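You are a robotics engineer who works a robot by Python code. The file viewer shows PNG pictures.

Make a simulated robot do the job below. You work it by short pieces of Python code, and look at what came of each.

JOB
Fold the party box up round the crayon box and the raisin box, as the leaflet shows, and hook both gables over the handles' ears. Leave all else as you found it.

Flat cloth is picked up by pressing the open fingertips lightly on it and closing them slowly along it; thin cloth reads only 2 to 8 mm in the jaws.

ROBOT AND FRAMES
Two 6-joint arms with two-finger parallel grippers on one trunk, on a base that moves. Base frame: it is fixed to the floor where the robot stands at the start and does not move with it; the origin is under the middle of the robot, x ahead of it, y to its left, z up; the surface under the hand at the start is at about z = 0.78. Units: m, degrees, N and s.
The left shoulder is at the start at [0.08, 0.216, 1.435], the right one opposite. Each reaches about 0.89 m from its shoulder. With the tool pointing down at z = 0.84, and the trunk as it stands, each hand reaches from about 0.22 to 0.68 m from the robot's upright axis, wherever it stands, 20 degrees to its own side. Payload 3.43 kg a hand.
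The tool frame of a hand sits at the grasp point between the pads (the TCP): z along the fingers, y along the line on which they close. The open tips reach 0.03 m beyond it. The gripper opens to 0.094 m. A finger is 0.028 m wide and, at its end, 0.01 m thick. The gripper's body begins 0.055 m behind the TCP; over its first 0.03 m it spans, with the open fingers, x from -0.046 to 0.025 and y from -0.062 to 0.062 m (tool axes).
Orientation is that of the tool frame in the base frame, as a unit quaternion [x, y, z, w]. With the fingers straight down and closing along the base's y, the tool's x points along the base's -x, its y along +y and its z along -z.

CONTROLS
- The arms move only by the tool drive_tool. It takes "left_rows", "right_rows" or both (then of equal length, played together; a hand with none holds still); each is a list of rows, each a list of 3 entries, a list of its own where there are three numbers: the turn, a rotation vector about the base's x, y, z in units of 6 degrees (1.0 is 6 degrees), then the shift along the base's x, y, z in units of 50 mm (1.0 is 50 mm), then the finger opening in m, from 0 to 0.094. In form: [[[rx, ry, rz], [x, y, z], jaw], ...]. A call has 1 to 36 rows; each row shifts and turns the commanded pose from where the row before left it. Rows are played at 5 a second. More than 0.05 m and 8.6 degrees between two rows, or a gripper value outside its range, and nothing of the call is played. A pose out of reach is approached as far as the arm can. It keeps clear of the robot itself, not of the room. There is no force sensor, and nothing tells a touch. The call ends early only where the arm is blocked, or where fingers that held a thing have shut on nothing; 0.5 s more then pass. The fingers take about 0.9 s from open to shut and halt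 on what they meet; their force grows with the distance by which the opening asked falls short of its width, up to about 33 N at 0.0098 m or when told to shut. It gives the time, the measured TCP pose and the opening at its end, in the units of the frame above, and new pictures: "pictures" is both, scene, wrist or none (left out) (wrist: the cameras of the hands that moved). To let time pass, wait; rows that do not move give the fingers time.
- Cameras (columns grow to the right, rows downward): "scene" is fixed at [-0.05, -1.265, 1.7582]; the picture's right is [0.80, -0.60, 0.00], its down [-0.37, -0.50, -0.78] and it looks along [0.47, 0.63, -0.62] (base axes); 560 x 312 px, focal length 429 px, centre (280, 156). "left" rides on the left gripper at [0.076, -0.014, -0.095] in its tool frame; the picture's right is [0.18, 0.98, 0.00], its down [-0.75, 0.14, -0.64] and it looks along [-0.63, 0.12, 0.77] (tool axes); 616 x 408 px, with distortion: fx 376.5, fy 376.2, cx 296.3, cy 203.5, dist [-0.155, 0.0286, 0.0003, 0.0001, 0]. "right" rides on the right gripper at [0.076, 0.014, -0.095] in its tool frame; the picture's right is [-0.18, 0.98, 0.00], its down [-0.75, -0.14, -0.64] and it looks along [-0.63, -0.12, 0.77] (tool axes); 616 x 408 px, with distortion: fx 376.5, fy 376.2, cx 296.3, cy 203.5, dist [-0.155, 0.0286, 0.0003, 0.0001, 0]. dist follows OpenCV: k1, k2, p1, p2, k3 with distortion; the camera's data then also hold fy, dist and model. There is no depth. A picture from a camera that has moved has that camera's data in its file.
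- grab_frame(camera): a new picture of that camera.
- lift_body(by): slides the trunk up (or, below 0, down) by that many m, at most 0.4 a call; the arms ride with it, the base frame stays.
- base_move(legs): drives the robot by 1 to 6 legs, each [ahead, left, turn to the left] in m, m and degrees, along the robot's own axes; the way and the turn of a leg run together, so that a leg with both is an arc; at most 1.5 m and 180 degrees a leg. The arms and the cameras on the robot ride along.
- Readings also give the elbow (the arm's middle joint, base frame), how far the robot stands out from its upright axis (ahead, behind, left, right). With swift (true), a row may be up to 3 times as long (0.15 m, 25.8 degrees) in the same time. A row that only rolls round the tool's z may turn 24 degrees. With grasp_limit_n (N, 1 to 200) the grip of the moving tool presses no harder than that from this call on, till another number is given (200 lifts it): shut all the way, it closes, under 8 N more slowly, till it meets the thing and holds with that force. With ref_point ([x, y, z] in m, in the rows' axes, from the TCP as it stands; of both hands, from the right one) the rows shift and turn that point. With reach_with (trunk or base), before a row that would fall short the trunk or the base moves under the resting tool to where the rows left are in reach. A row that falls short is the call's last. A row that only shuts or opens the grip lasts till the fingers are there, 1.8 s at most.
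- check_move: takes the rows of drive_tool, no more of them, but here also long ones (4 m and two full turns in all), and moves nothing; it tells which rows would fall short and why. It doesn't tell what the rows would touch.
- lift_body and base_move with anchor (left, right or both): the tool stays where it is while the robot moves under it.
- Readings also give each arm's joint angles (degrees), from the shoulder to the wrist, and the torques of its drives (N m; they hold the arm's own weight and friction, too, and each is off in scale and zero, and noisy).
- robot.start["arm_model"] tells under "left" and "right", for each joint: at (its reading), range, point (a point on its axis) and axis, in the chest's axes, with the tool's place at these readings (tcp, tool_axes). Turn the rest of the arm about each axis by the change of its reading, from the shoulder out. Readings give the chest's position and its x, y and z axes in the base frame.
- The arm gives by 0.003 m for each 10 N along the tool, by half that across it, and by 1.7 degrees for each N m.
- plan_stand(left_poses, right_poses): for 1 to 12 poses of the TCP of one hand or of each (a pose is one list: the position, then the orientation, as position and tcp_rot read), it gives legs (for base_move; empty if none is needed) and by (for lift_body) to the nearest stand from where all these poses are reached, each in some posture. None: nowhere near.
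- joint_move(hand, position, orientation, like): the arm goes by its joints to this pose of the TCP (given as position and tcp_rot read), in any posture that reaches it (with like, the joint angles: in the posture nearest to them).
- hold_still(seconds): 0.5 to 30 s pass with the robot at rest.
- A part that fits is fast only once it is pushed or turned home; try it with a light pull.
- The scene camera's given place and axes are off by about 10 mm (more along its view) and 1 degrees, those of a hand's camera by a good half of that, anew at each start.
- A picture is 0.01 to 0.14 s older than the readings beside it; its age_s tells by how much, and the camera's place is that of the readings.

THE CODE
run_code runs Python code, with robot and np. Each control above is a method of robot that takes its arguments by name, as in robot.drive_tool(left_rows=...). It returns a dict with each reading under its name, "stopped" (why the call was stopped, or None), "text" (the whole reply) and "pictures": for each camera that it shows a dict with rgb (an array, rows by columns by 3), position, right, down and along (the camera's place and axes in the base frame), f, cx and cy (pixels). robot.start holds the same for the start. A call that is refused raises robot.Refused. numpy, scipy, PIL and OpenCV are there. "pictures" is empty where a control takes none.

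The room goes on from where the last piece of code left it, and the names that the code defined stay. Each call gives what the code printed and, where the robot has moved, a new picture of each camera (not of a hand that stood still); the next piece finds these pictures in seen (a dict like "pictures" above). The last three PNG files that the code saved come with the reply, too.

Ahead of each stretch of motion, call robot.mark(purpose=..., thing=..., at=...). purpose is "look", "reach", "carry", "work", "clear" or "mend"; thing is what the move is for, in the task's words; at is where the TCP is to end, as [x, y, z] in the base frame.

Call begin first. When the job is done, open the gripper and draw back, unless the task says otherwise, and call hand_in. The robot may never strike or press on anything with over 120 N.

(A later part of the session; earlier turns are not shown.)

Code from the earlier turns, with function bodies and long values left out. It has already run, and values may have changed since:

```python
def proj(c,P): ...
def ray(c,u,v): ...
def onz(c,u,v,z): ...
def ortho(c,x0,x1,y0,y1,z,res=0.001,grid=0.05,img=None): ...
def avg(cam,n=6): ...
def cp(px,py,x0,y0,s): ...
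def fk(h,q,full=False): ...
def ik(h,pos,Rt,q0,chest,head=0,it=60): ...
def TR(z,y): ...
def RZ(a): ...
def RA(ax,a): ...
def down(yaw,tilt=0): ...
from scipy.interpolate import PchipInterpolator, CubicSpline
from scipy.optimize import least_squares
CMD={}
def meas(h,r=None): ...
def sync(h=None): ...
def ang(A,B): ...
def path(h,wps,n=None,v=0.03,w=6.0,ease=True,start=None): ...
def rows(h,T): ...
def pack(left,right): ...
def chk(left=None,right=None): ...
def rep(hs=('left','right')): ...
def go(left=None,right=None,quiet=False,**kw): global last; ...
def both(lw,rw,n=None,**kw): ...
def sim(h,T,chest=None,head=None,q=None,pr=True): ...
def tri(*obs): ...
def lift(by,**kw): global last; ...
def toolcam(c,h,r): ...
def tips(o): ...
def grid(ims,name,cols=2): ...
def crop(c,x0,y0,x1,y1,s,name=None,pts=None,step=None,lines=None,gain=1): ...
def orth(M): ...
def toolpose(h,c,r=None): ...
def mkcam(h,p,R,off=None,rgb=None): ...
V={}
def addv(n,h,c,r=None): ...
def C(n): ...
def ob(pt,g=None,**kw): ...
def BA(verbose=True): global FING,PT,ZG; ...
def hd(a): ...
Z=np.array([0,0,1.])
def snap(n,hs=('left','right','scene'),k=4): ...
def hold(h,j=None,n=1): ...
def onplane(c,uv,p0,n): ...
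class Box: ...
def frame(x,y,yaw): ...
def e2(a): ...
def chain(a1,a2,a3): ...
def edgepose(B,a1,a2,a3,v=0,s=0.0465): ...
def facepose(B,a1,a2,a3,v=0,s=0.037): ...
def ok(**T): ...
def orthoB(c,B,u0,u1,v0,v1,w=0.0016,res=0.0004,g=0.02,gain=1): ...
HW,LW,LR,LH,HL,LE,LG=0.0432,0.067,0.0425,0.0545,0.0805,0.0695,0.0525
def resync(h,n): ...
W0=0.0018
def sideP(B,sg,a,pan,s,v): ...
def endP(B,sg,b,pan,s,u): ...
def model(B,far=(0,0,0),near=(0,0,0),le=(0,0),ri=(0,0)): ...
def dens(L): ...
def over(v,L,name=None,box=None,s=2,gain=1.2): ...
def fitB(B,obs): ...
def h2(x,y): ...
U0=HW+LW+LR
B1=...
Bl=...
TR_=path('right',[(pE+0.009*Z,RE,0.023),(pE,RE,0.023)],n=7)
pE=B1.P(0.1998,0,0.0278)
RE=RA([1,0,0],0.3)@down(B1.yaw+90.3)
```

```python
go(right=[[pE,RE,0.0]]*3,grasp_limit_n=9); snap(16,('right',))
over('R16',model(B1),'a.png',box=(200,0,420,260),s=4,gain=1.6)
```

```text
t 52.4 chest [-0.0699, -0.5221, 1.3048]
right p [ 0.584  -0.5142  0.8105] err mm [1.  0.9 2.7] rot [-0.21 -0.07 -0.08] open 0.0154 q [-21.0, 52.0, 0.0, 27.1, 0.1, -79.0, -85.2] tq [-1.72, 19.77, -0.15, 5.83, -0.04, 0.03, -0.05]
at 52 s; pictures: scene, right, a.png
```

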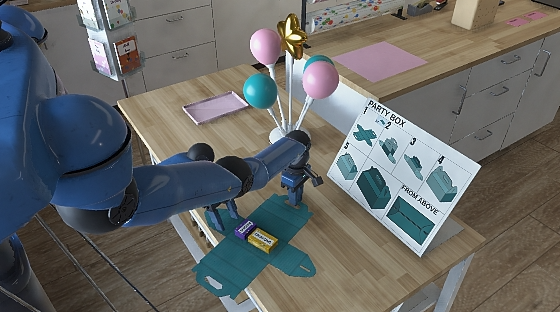

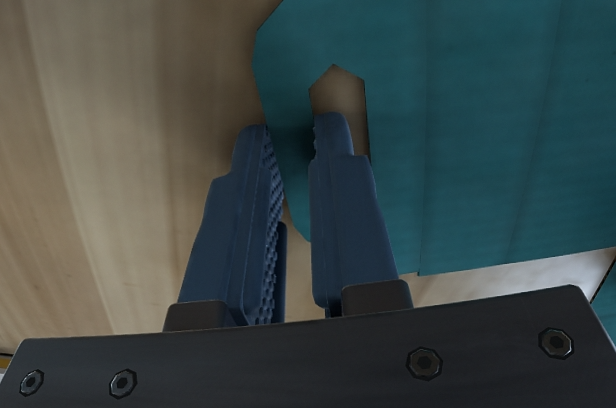

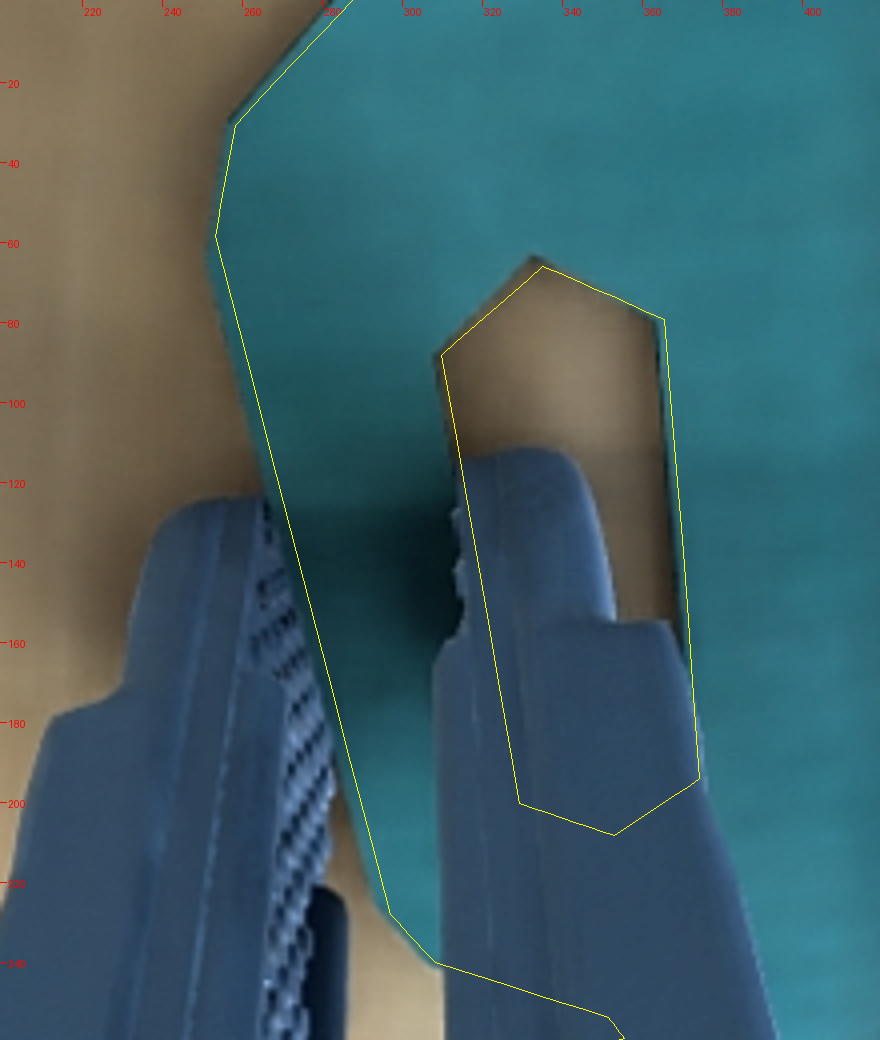

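```python
def apath(fn,A,n,ease=True):
    A=np.array(A,float); s=np.r_[0,np.cumsum(np.linalg.norm(np.diff(A,axis=0),axis=1))]
    t=np.arange(1,n+1)/n
    if ease: t=0.5*t+0.5*(3*t*t-2*t**3)
    return [fn(*a) for a in PchipInterpolator(s,A)(np.clip(t*s[-1],0,s[-1]))]
o=B1.P(0.0008,0,0); B1=frame(o[0],o[1],16.35)
fE=lambda *a: edgepose(B1,*a)
print(fE(0,0,0)[0],pE)
TR_=apath(fE,[(0,0,0),(2,25,17),(10,45,35)],7)
ok(right=TR_)
robot.mark(purpose='work',thing='party box far wall',at=fE(90,90,90)[0].tolist())
go(right=TR_); snap(17)
over('R17',model(B1,far=(10,45,35)),'a.png',gain=1.5); over('L17',model(Bl,far=(10,45,35)),'b.png')
```

```text
[ 0.583  -0.5145  0.8098] [ 0.583  -0.5151  0.8078]
right maxerr 0.0001 min [-22.  27.   0.  36.  -2. -88. -85.] max [-21.  48.   0.  81.  -0. -82. -84.] step 10.0 elbow zmin 1.000 end [-22.  27.   0.  81.  -2. -88. -84.]
t 54.7 chest [-0.0693, -0.5222, 1.3047]
right p [ 0.5524 -0.5247  0.872 ] err mm [-0.  -1.2  1.6] rot [ 0.04 -0.14 -0.09] open 0.0001 q [-22.1, 27.1, 0.0, 81.2, -2.2, -88.2, -84.2] tq [-1.4, 16.59, -0.11, 7.11, -0.11, 0.29, -0.05]
STOPPED t: 54.7
left_position: [0.3551, -0.4609, 0.8148]
left_tcp_rot: [0.599, 0.781, -0.107, 0.139]
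left_opening: 0.0522
left_joint angles: [-15.0, -1.8, 0.0, 110.2, 17.6, -97.8, -56.1]
left_joint torques: [0.01, 7.11, 0.16, 6.66, 0.24, 0.35, 0.04]
left_elbow: [0.0346, -0.3114, 0.9426]
right_position: [0.5524, -0.5247, 0.872]
right_tcp_rot: [0.788, -0.591, 0.105, -0.14]
right_opening: 0.0001
right_joint angles: [-22.1, 27.1, 0.0, 81.2, -2.2, -88.2, -84.2]
right_joint torques: [-1.4, 16.59, -0.11, 7.11, -0.11, 0.29, -0.05]
right_elbow: [0.197, -0.662, 0.9991]
right joints allow a turn about the tool's z of: [250.0, -80.0]
trunk travel left (down, up): [-0.637, 0.203]
robot x, y, heading: [-0.071, -0.5201, 0.2]
stands out: [0.654, 0.359, 0.322, 0.326]
chest position: [-0.0693, -0.5222, 1.3047]
chest axes: [[1.0, 0.0033, -0.0001], [-0.0033, 1.0, 0.0], [0.0001, 0.0, 1.0]]
stopped in row 7 (right hand): the held thing left the tool; the commanded pose is now the measured one
Traceback (most recent call last):
  File "code33", line 13, in <module>
    go(right=TR_); snap(17)
    ~~^^^^^^^^^^^
  File "code5", line 50, in go
    print('STOPPED',r['text']); sync(); raise RuntimeError('stopped')
                                        ^^^^^^^^^^^^^^^^^^^^^^^^^^^^^
RuntimeError: stopped
at 55 s; pictures: scene, right
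```

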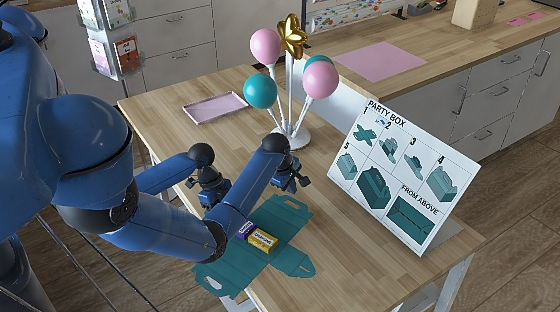

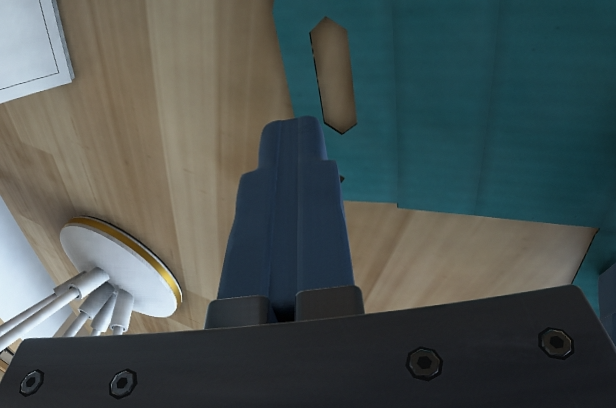

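```python
snap(17)
over('R17',model(B1),'a.png',gain=1.5); over('L17',model(Bl),'b.png'); over('S17',model(B1),'c.png',box=(180,180,330,305),s=7)
```

```text
at 55 s; pictures: a.png, b.png, c.png
```

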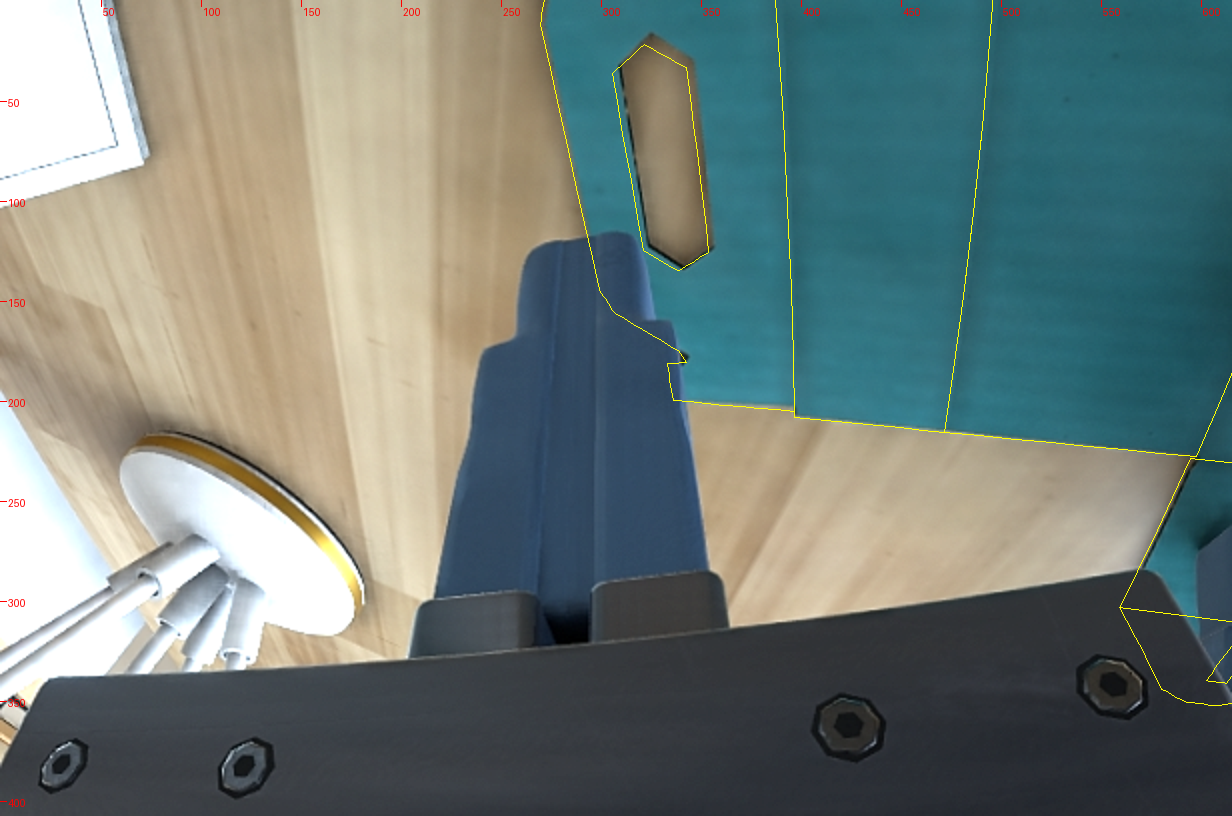

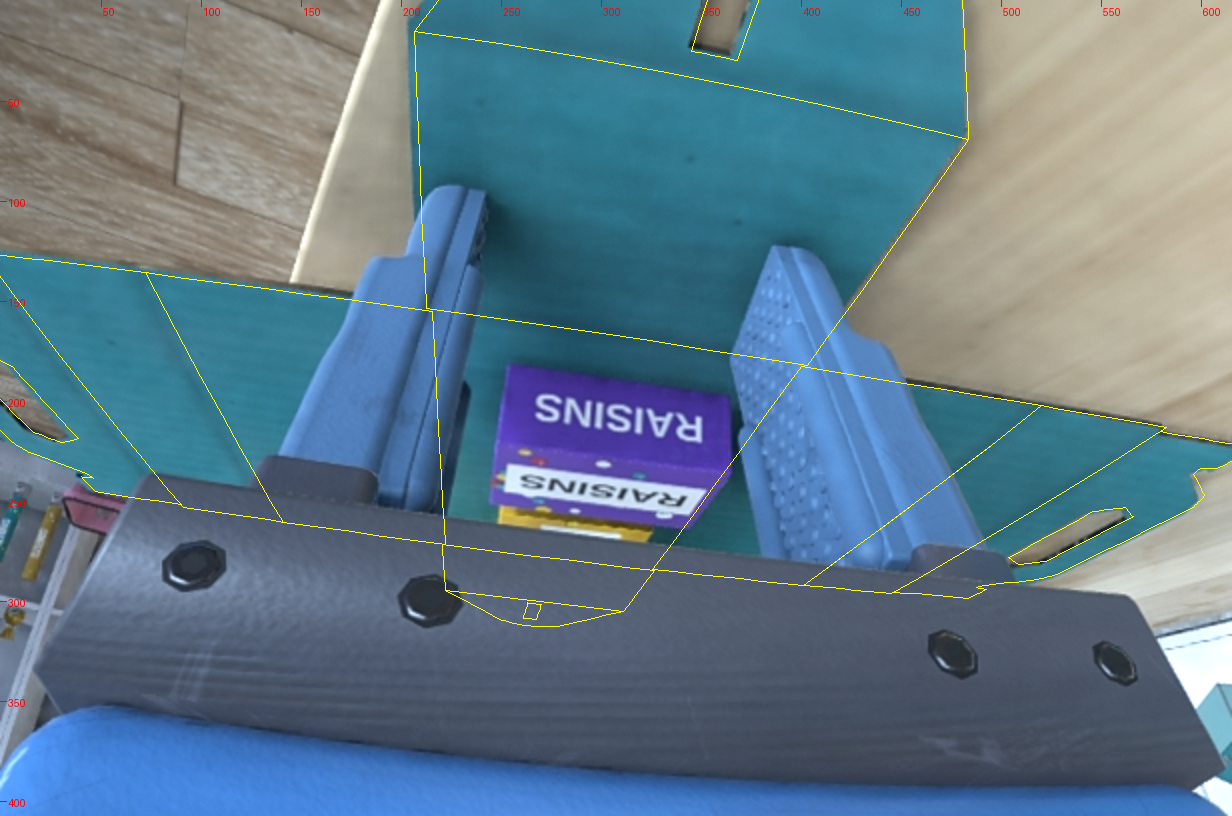

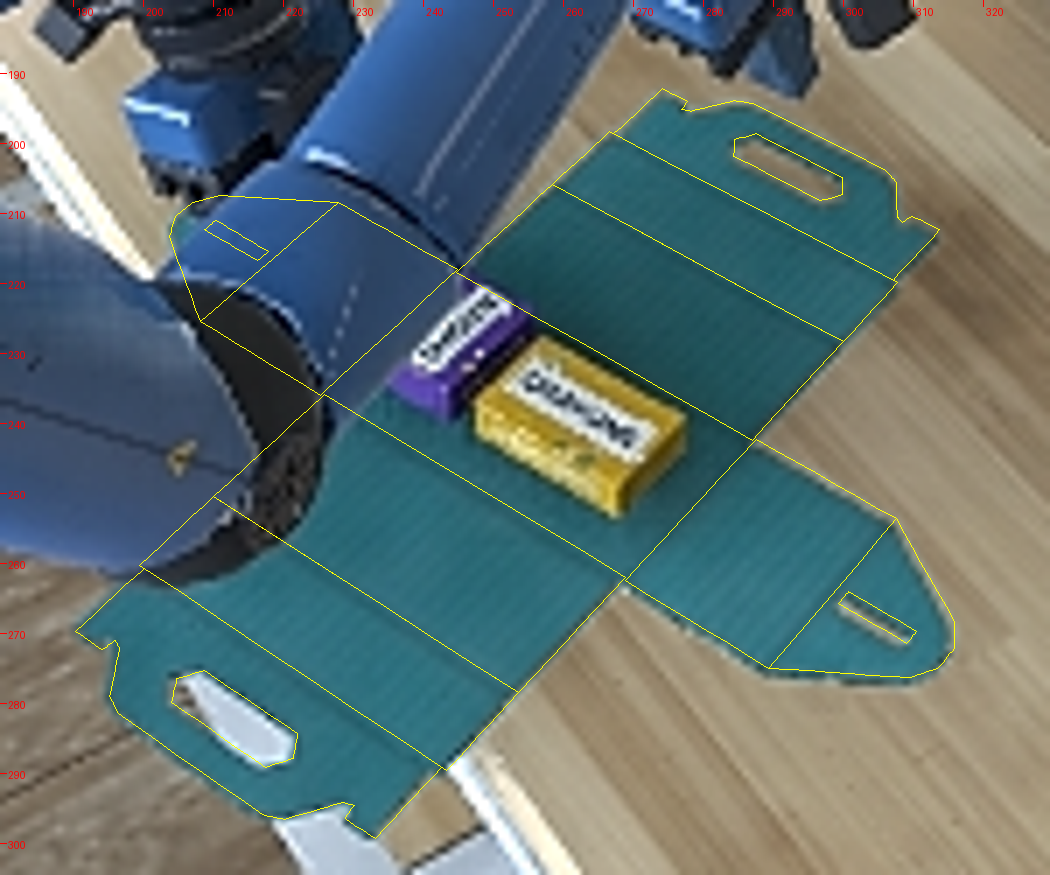

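```python
resync('left',17); resync('right',17)
CMD['left'][2]=0.052
pE=B1.P(0.1993,0,0.0277); RE=down(B1.yaw+90)
TR_=path('right',[(pE+[-0.003,0,0.016],RE,0.023),(pE,RE,0.023)],n=10)
for x in TR_: x[2]=0.023
TL=path('left',[(CMD['left'][0]-0.0027*Z,)],n=3)
ok(left=TL,right=TR_)
robot.mark(purpose='mend',thing='party box handle',at=pE.tolist())
go(left=TL,right=TR_); snap(18); print(V['R18'][1]-CMD['right'][0])
over('R18',model(B1),'a.png',box=(200,0,420,260),s=4,gain=1.5)
```

```text
left resync by [0.9 0.5 0.4]
right resync by [0.3 0.  0.2]
left maxerr 0.0000 min [-15.  -2.   0. 110.  18. -98. -56.] max [-15.  -2.   0. 110.  18. -97. -56.] step 0.0 elbow zmin 0.942 end [-15.  -2.   0. 110.  18. -97. -56.]
right maxerr 0.0001 min [-22.  29.   0.  25.  -2. -91. -85.] max [-21.  53.   0.  79.   0. -78. -84.] step 9.0 elbow zmin 1.004 end [-21.  53.   0.  25.   0. -78. -85.]
t 57.1 chest [-0.0692, -0.5213, 1.3044]
left p [ 0.355  -0.4609  0.8147] err mm [-1.  -0.5  2.2] rot [-0.07 -0.09  0.01] open 0.0523 q [-15.0, -1.8, 0.0, 110.1, 17.7, -97.6, -56.2] tq [0.25, 5.8, 0.16, 6.03, 0.11, 0.06, -0.02]
right p [ 0.5822 -0.5147  0.8102] err mm [-0.9 -0.2  2.5] rot [ 0.09 -0.07 -0.09] open 0.0232 q [-21.1, 52.4, 0.0, 26.3, 0.0, -78.6, -84.9] tq [-1.66, 19.26, -0.12, 6.22, -0.11, 0.17, -0.02]
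[-0.0012 -0.0007  0.002 ]
at 57 s; pictures: scene, right, a.png
```

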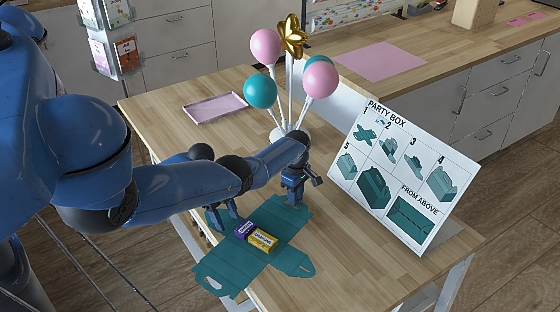

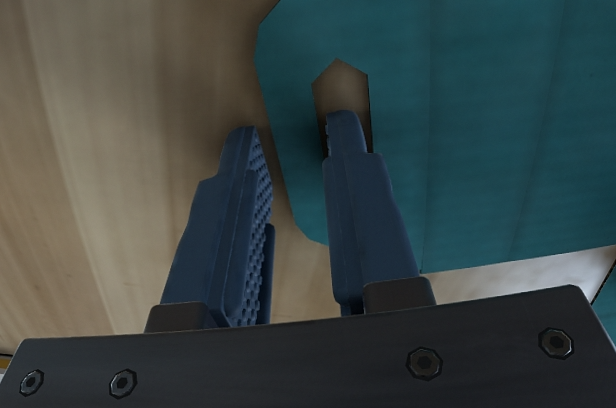

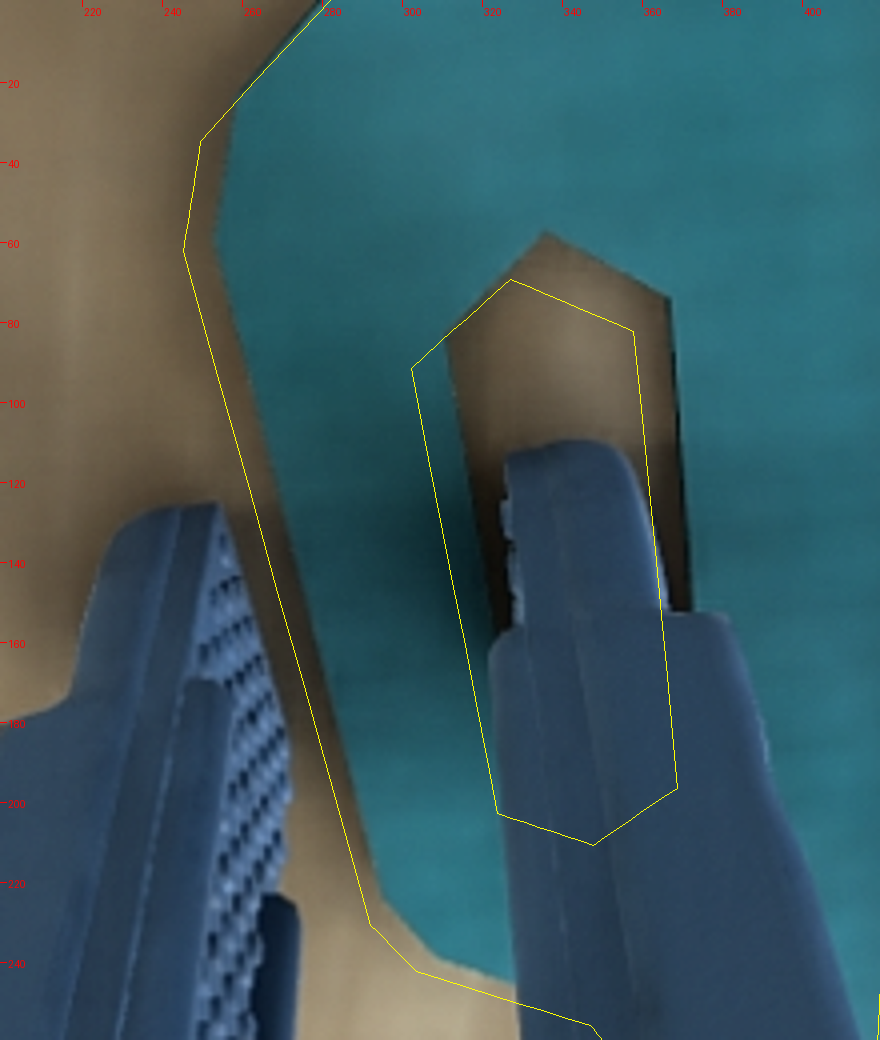

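```python
hc=B1.P(0.1993-0.0026,-0.0025,0); o=hc-0.1993*hd(15.65); B1=frame(o[0],o[1],15.65)
pE=B1.P(0.1993+0.001,0.0025,0.0280); RE=down(B1.yaw+90)
go(right=[[pE,RE,0.023]]*2+[[pE,RE,0]]*2,grasp_limit_n=14); snap(19,('right',))
fE=lambda *a: edgepose(B1,*a,v=0.0025,s=0.047)
TR_=apath(fE,[(0,0,0),(3,1.7,-0.9),(6,3.4,-1.8)],7)
robot.mark(purpose='work',thing='party box far wall',at=fE(90,10,-5)[0].tolist())
go(right=TR_); snap(20)
grid([crop(C('R19'),200,0,460,300,3,gain=1.6),over('R20',model(B1,far=(6,3.4,-1.8)),box=(200,0,460,300),s=3,gain=1.6)],'a.png')
```

```text
t 59.0 chest [-0.0694, -0.5214, 1.3043]
right p [ 0.5815 -0.5144  0.8096] err mm [-0.1  0.6  1.6] rot [ 0.02 -0.16  0.04] open 0.0154 q [-21.2, 51.4, 0.0, 28.1, 0.0, -79.5, -84.4] tq [-1.67, 18.86, -0.06, 5.68, 0.0, 0.04, -0.02]
t 60.7 chest [-0.0687, -0.5215, 1.3043]
right p [ 0.573  -0.5164  0.8336] err mm [-0.8  0.7  1.3] rot [ 0.15 -0.42  0.13] open 0.0153 q [-21.7, 36.3, 0.0, 60.1, -1.2, -84.9, -84.0] tq [-2.95, 17.56, -0.04, 7.03, 0.64, -0.29, -0.07]
at 61 s; pictures: scene, right, a.png
```

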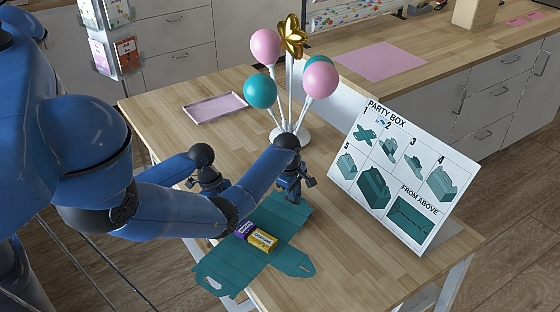

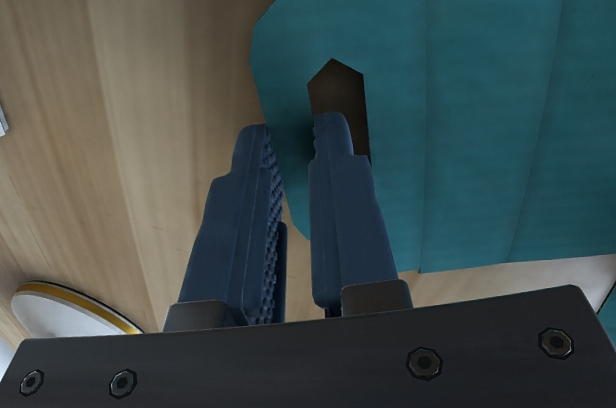

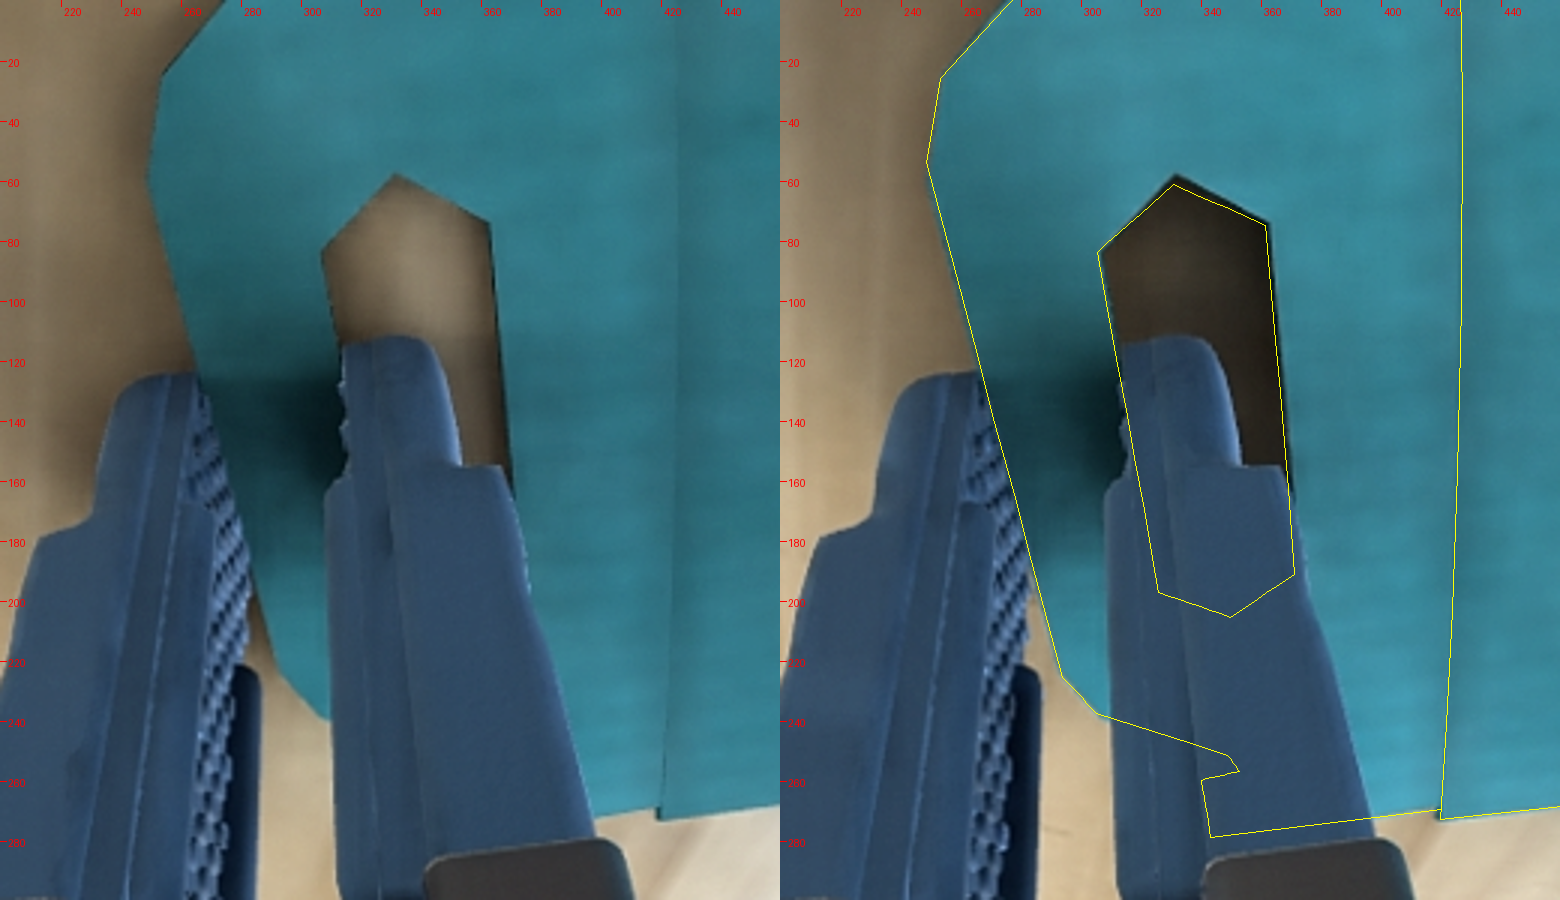

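```python
A=(6,3.4,-1.8)
over('R20',model(B1,far=A),'a.png',gain=1.5); over('L20',model(B1,far=A),'b.png'); over('R19',model(B1),'c.png',gain=1.5); rep(['left'])
```

```text
left p [ 0.3549 -0.4609  0.8146] err mm [-1.1 -0.5  2.1] rot [-0.    0.03  0.16] open 0.0522 q [-15.0, -1.8, 0.0, 110.2, 17.7, -97.7, -56.1] tq [0.2, 5.62, 0.25, 5.17, -0.17, 0.49, -0.04]
at 61 s; pictures: a.png, b.png, c.png
```

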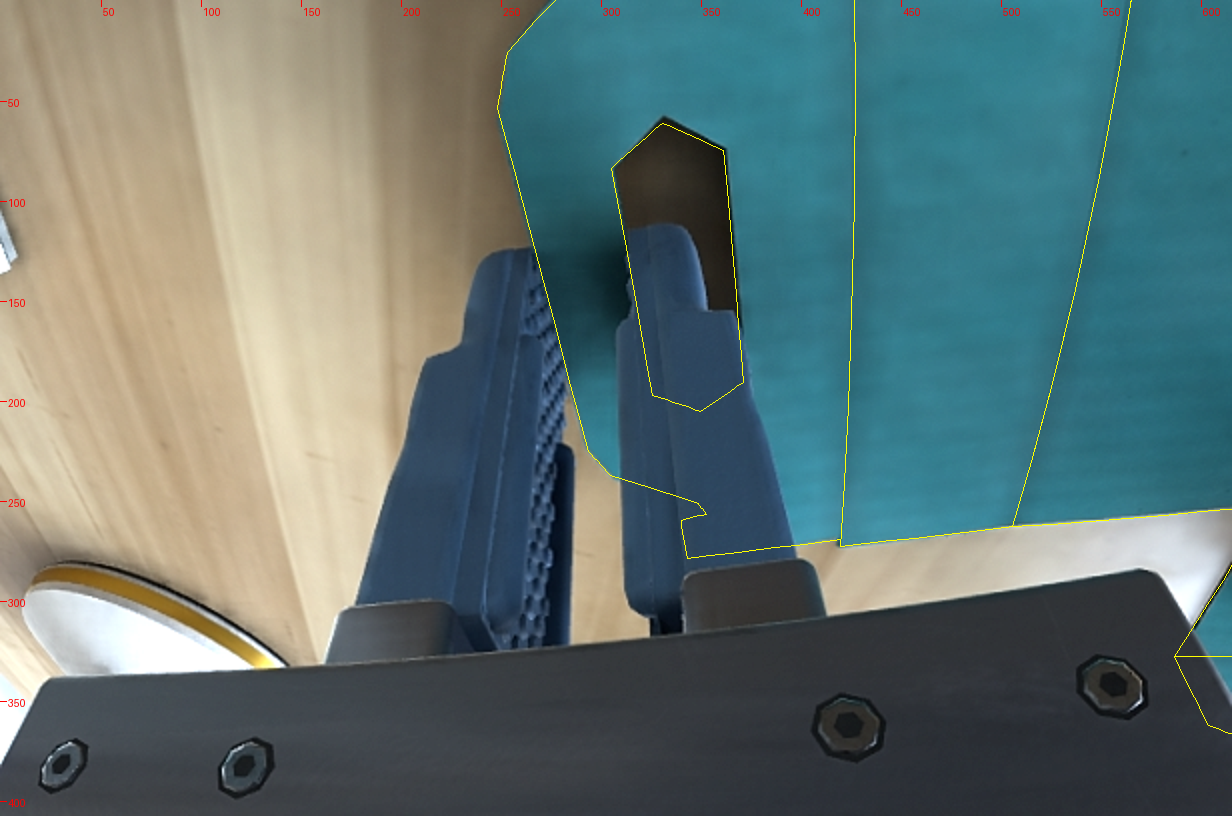

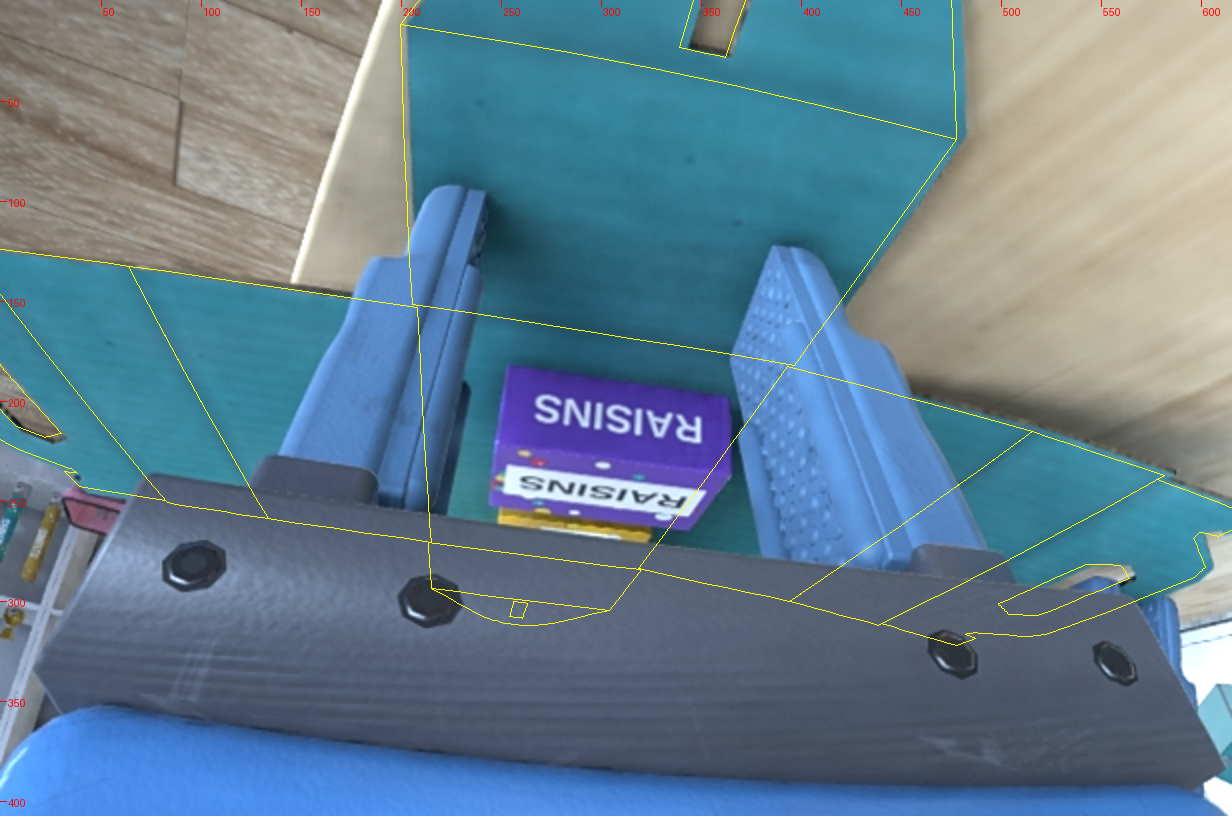

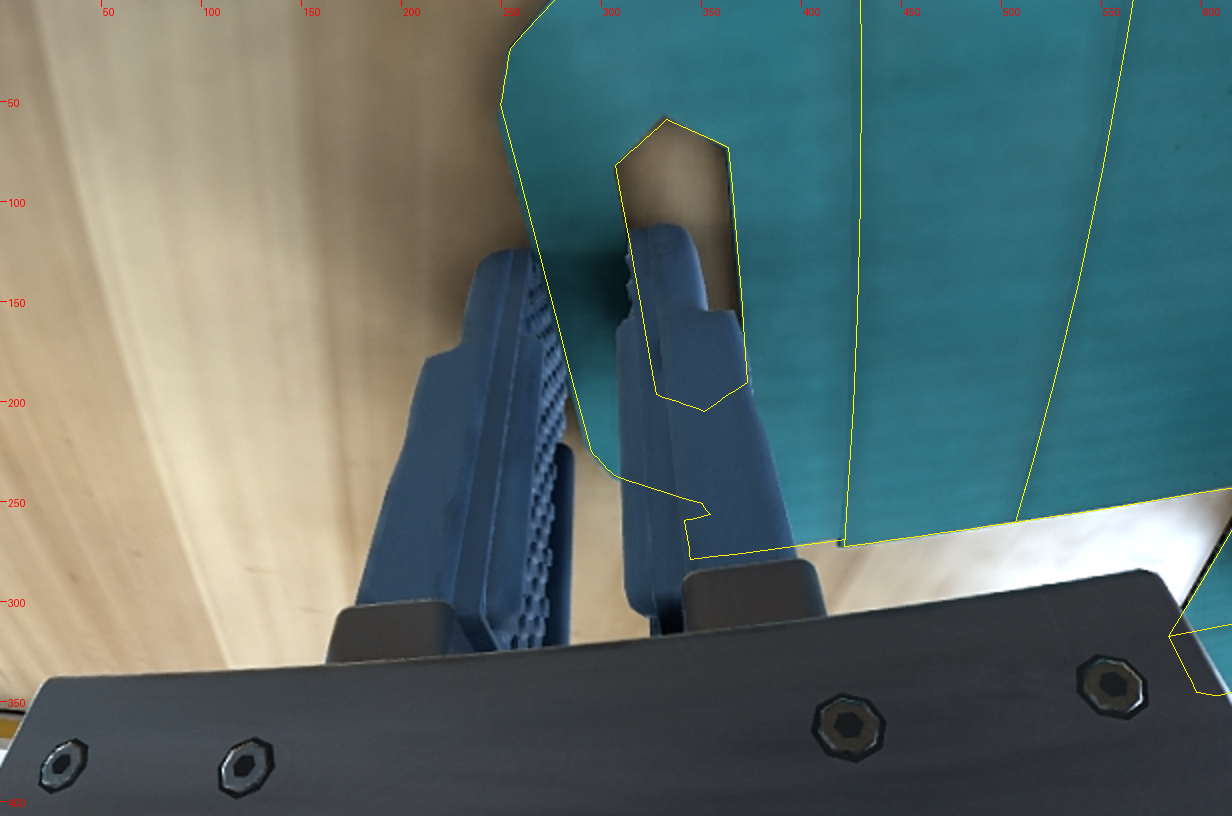

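```python
A2=(75,27,-5)
TR_=apath(fE,[A,(25,12,-5),(50,20,-6),A2],26); A=A2
ok(right=TR_)
go(right=TR_); snap(21); rep(['left'])
over('R21',model(B1,far=A),'a.png',gain=1.3); over('S21',model(B1,far=A),'c.png',box=(160,150,330,305),s=6)
```

```text
right maxerr 0.0001 min [ -31.  -18.    0.   65. -150.  -85.  -84.] max [-22.  34.   0. 111.  -1. -14.  59.] step 24.0 elbow zmin 0.940 end [ -31.  -18.    0.   99. -150.  -30.   59.]
t 66.1 chest [-0.0692, -0.5218, 1.3043]
right p [ 0.3978 -0.5661  0.9256] err mm [-0.8  0.1  2. ] rot [ 0.35 -0.31 -0.2 ] open 0.0153 q [-31.0, -17.8, 0.0, 99.0, -149.1, -30.5, 58.1] tq [-3.03, 0.36, -0.07, 5.93, -0.28, 0.27, -0.01]
left p [ 0.3551 -0.461   0.8146] err mm [-0.9 -0.6  2.1] rot [ 0.02 -0.01 -0.09] open 0.0522 q [-14.9, -1.7, 0.0, 110.1, 17.7, -97.6, -56.3] tq [-0.05, 5.31, 0.27, 5.21, 0.01, 0.35, 0.01]
at 66 s; pictures: scene, right, a.png, c.png
```

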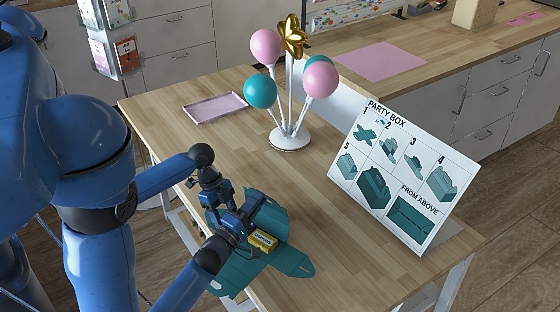

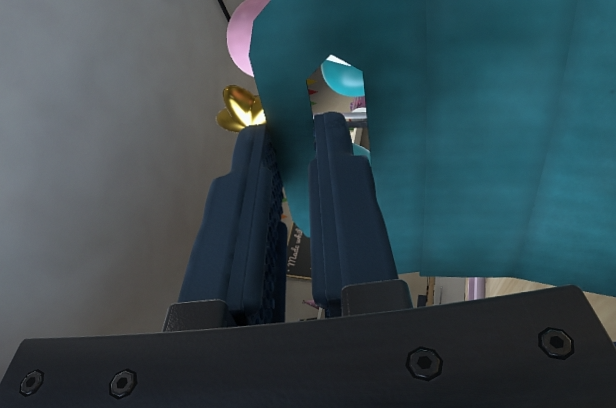

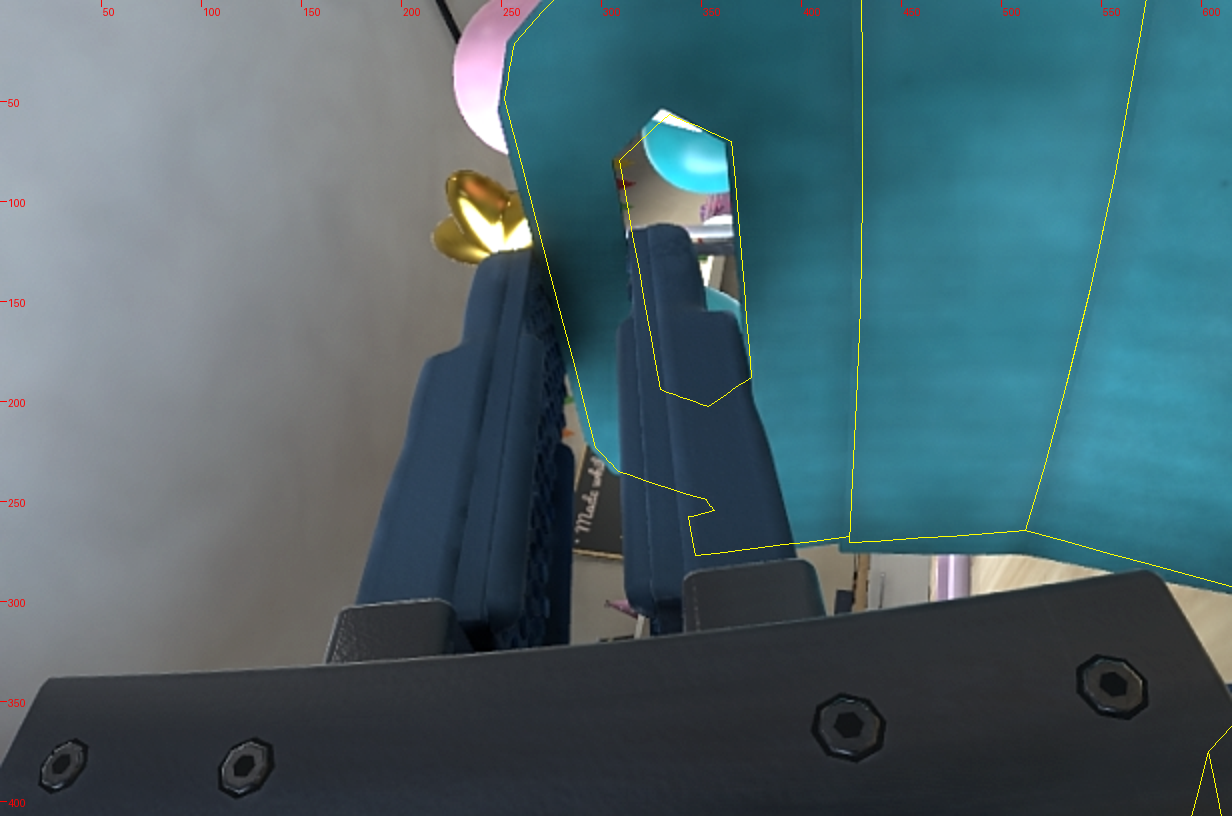

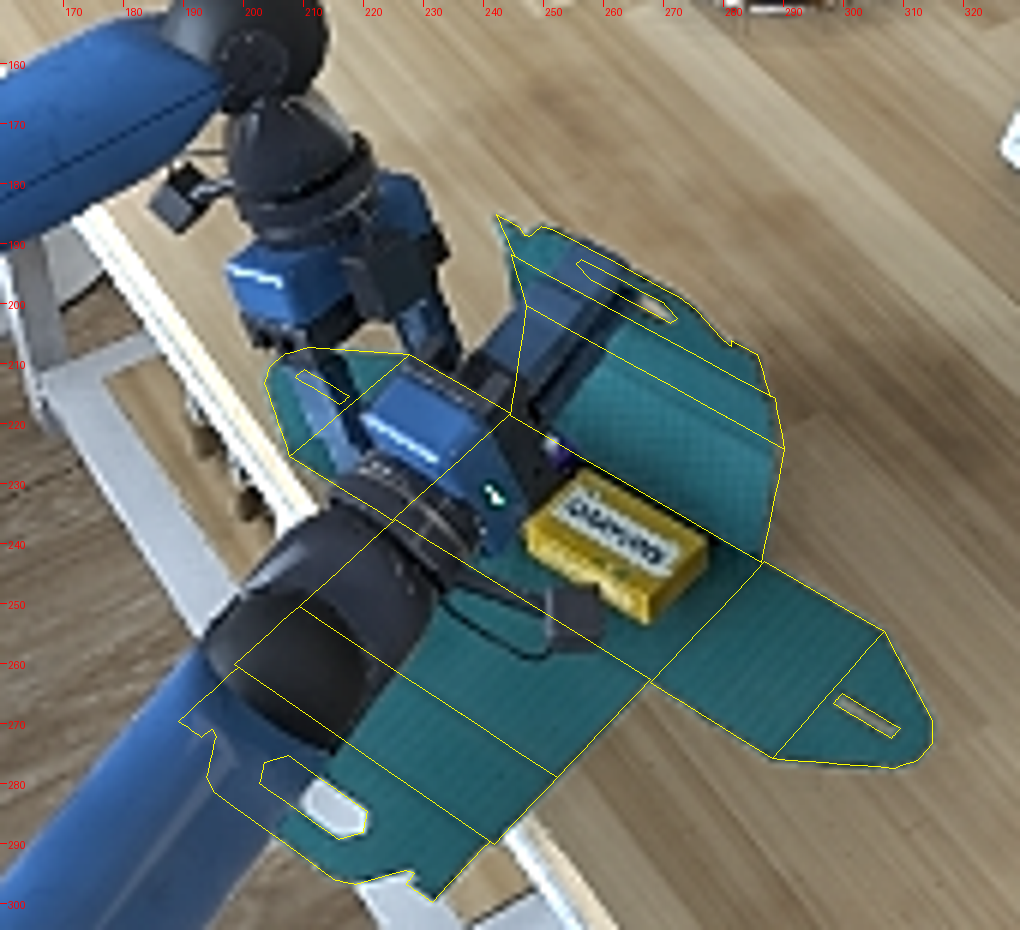

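```python
def fE(*a):
    x=edgepose(B1,*a,v=0.0025,s=0.047); x[0]=x[0]-0.0015*Z; return x
A2=(88,50,38)
TR_=apath(fE,[A,(82,38,14),A2],12); A=A2
ok(right=TR_)
robot.mark(purpose='work',thing='party box far roof and handle',at=fE(100,100,105)[0].tolist())
go(right=TR_); snap(22); rep(['left'])
over('R22',model(B1,far=A),'a.png',gain=1.3)
grid([crop(C('R%d'%i),230,40,380,200,4,gain=2.2) for i in (20,21,22)],'b.png',3)
```

```text
right maxerr 0.0001 min [ -34.  -24.    0.   99. -150.  -31.   44.] max [ -31.  -18.    0.  107. -134.  -25.   59.] step 2.0 elbow zmin 0.949 end [ -34.  -24.    0.  107. -134.  -25.   44.]
t 67.8 chest [-0.069, -0.5209, 1.305]
right p [ 0.3836 -0.5693  0.9198] err mm [16.8  5.8  3.9] rot [ 1.69 -6.37  0.14] open 0.0001 q [-31.9, -20.4, 0.0, 100.5, -148.3, -31.0, 57.2] tq [-1.08, 0.9, -0.01, 7.77, -0.49, -1.06, -0.03]
STOPPED t: 67.8
left_position: [0.3552, -0.4609, 0.8149]
left_tcp_rot: [0.599, 0.782, -0.107, 0.138]
left_opening: 0.0522
left_joint angles: [-15.0, -1.8, 0.0, 110.2, 17.6, -97.7, -56.1]
left_joint torques: [0.33, 7.83, -0.01, 6.64, 0.34, 0.29, 0.01]
left_elbow: [0.0346, -0.3114, 0.9426]
right_position: [0.3836, -0.5693, 0.9198]
right_tcp_rot: [-0.477, 0.36, -0.484, 0.639]
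right_opening: 0.0001
right_joint angles: [-31.9, -20.4, 0.0, 100.5, -148.3, -31.0, 57.2]
right_joint torques: [-1.08, 0.9, -0.01, 7.77, -0.49, -1.06, -0.03]
right_elbow: [-0.0659, -0.785, 0.9506]
right joints allow a turn about the tool's z of: [110.0, -230.0]
trunk travel left (down, up): [-0.637, 0.203]
robot x, y, heading: [-0.071, -0.5201, 0.2]
stands out: [0.485, 0.359, 0.322, 0.334]
chest position: [-0.069, -0.5209, 1.305]
chest axes: [[1.0, 0.0033, 0.0], [-0.0033, 1.0, 0.0], [0.0, 0.0, 1.0]]
stopped in row 5 (right hand): the held thing left the tool; the commanded pose is now the measured one
Traceback (most recent call last):
  File "code39", line 8, in <module>
    go(right=TR_); snap(22); rep(['left'])
    ~~^^^^^^^^^^^
  File "code5", line 50, in go
    print('STOPPED',r['text']); sync(); raise RuntimeError('stopped')
                                        ^^^^^^^^^^^^^^^^^^^^^^^^^^^^^
RuntimeError: stopped
at 68 s; pictures: scene, right
```

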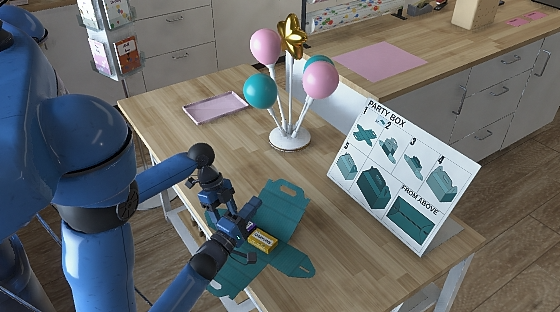

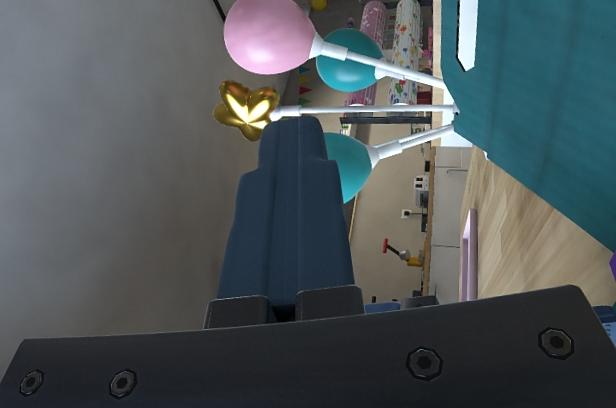

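```python
snap(22)
over('S22',model(B1,far=(25,0,0)),'c.png',box=(160,150,330,305),s=7); over('R22',model(B1,far=(25,0,0)),'a.png',gain=1.3); over('L22',model(B1,far=(25,0,0)),'b.png')
```

```text
at 68 s; pictures: c.png, a.png, b.png
```

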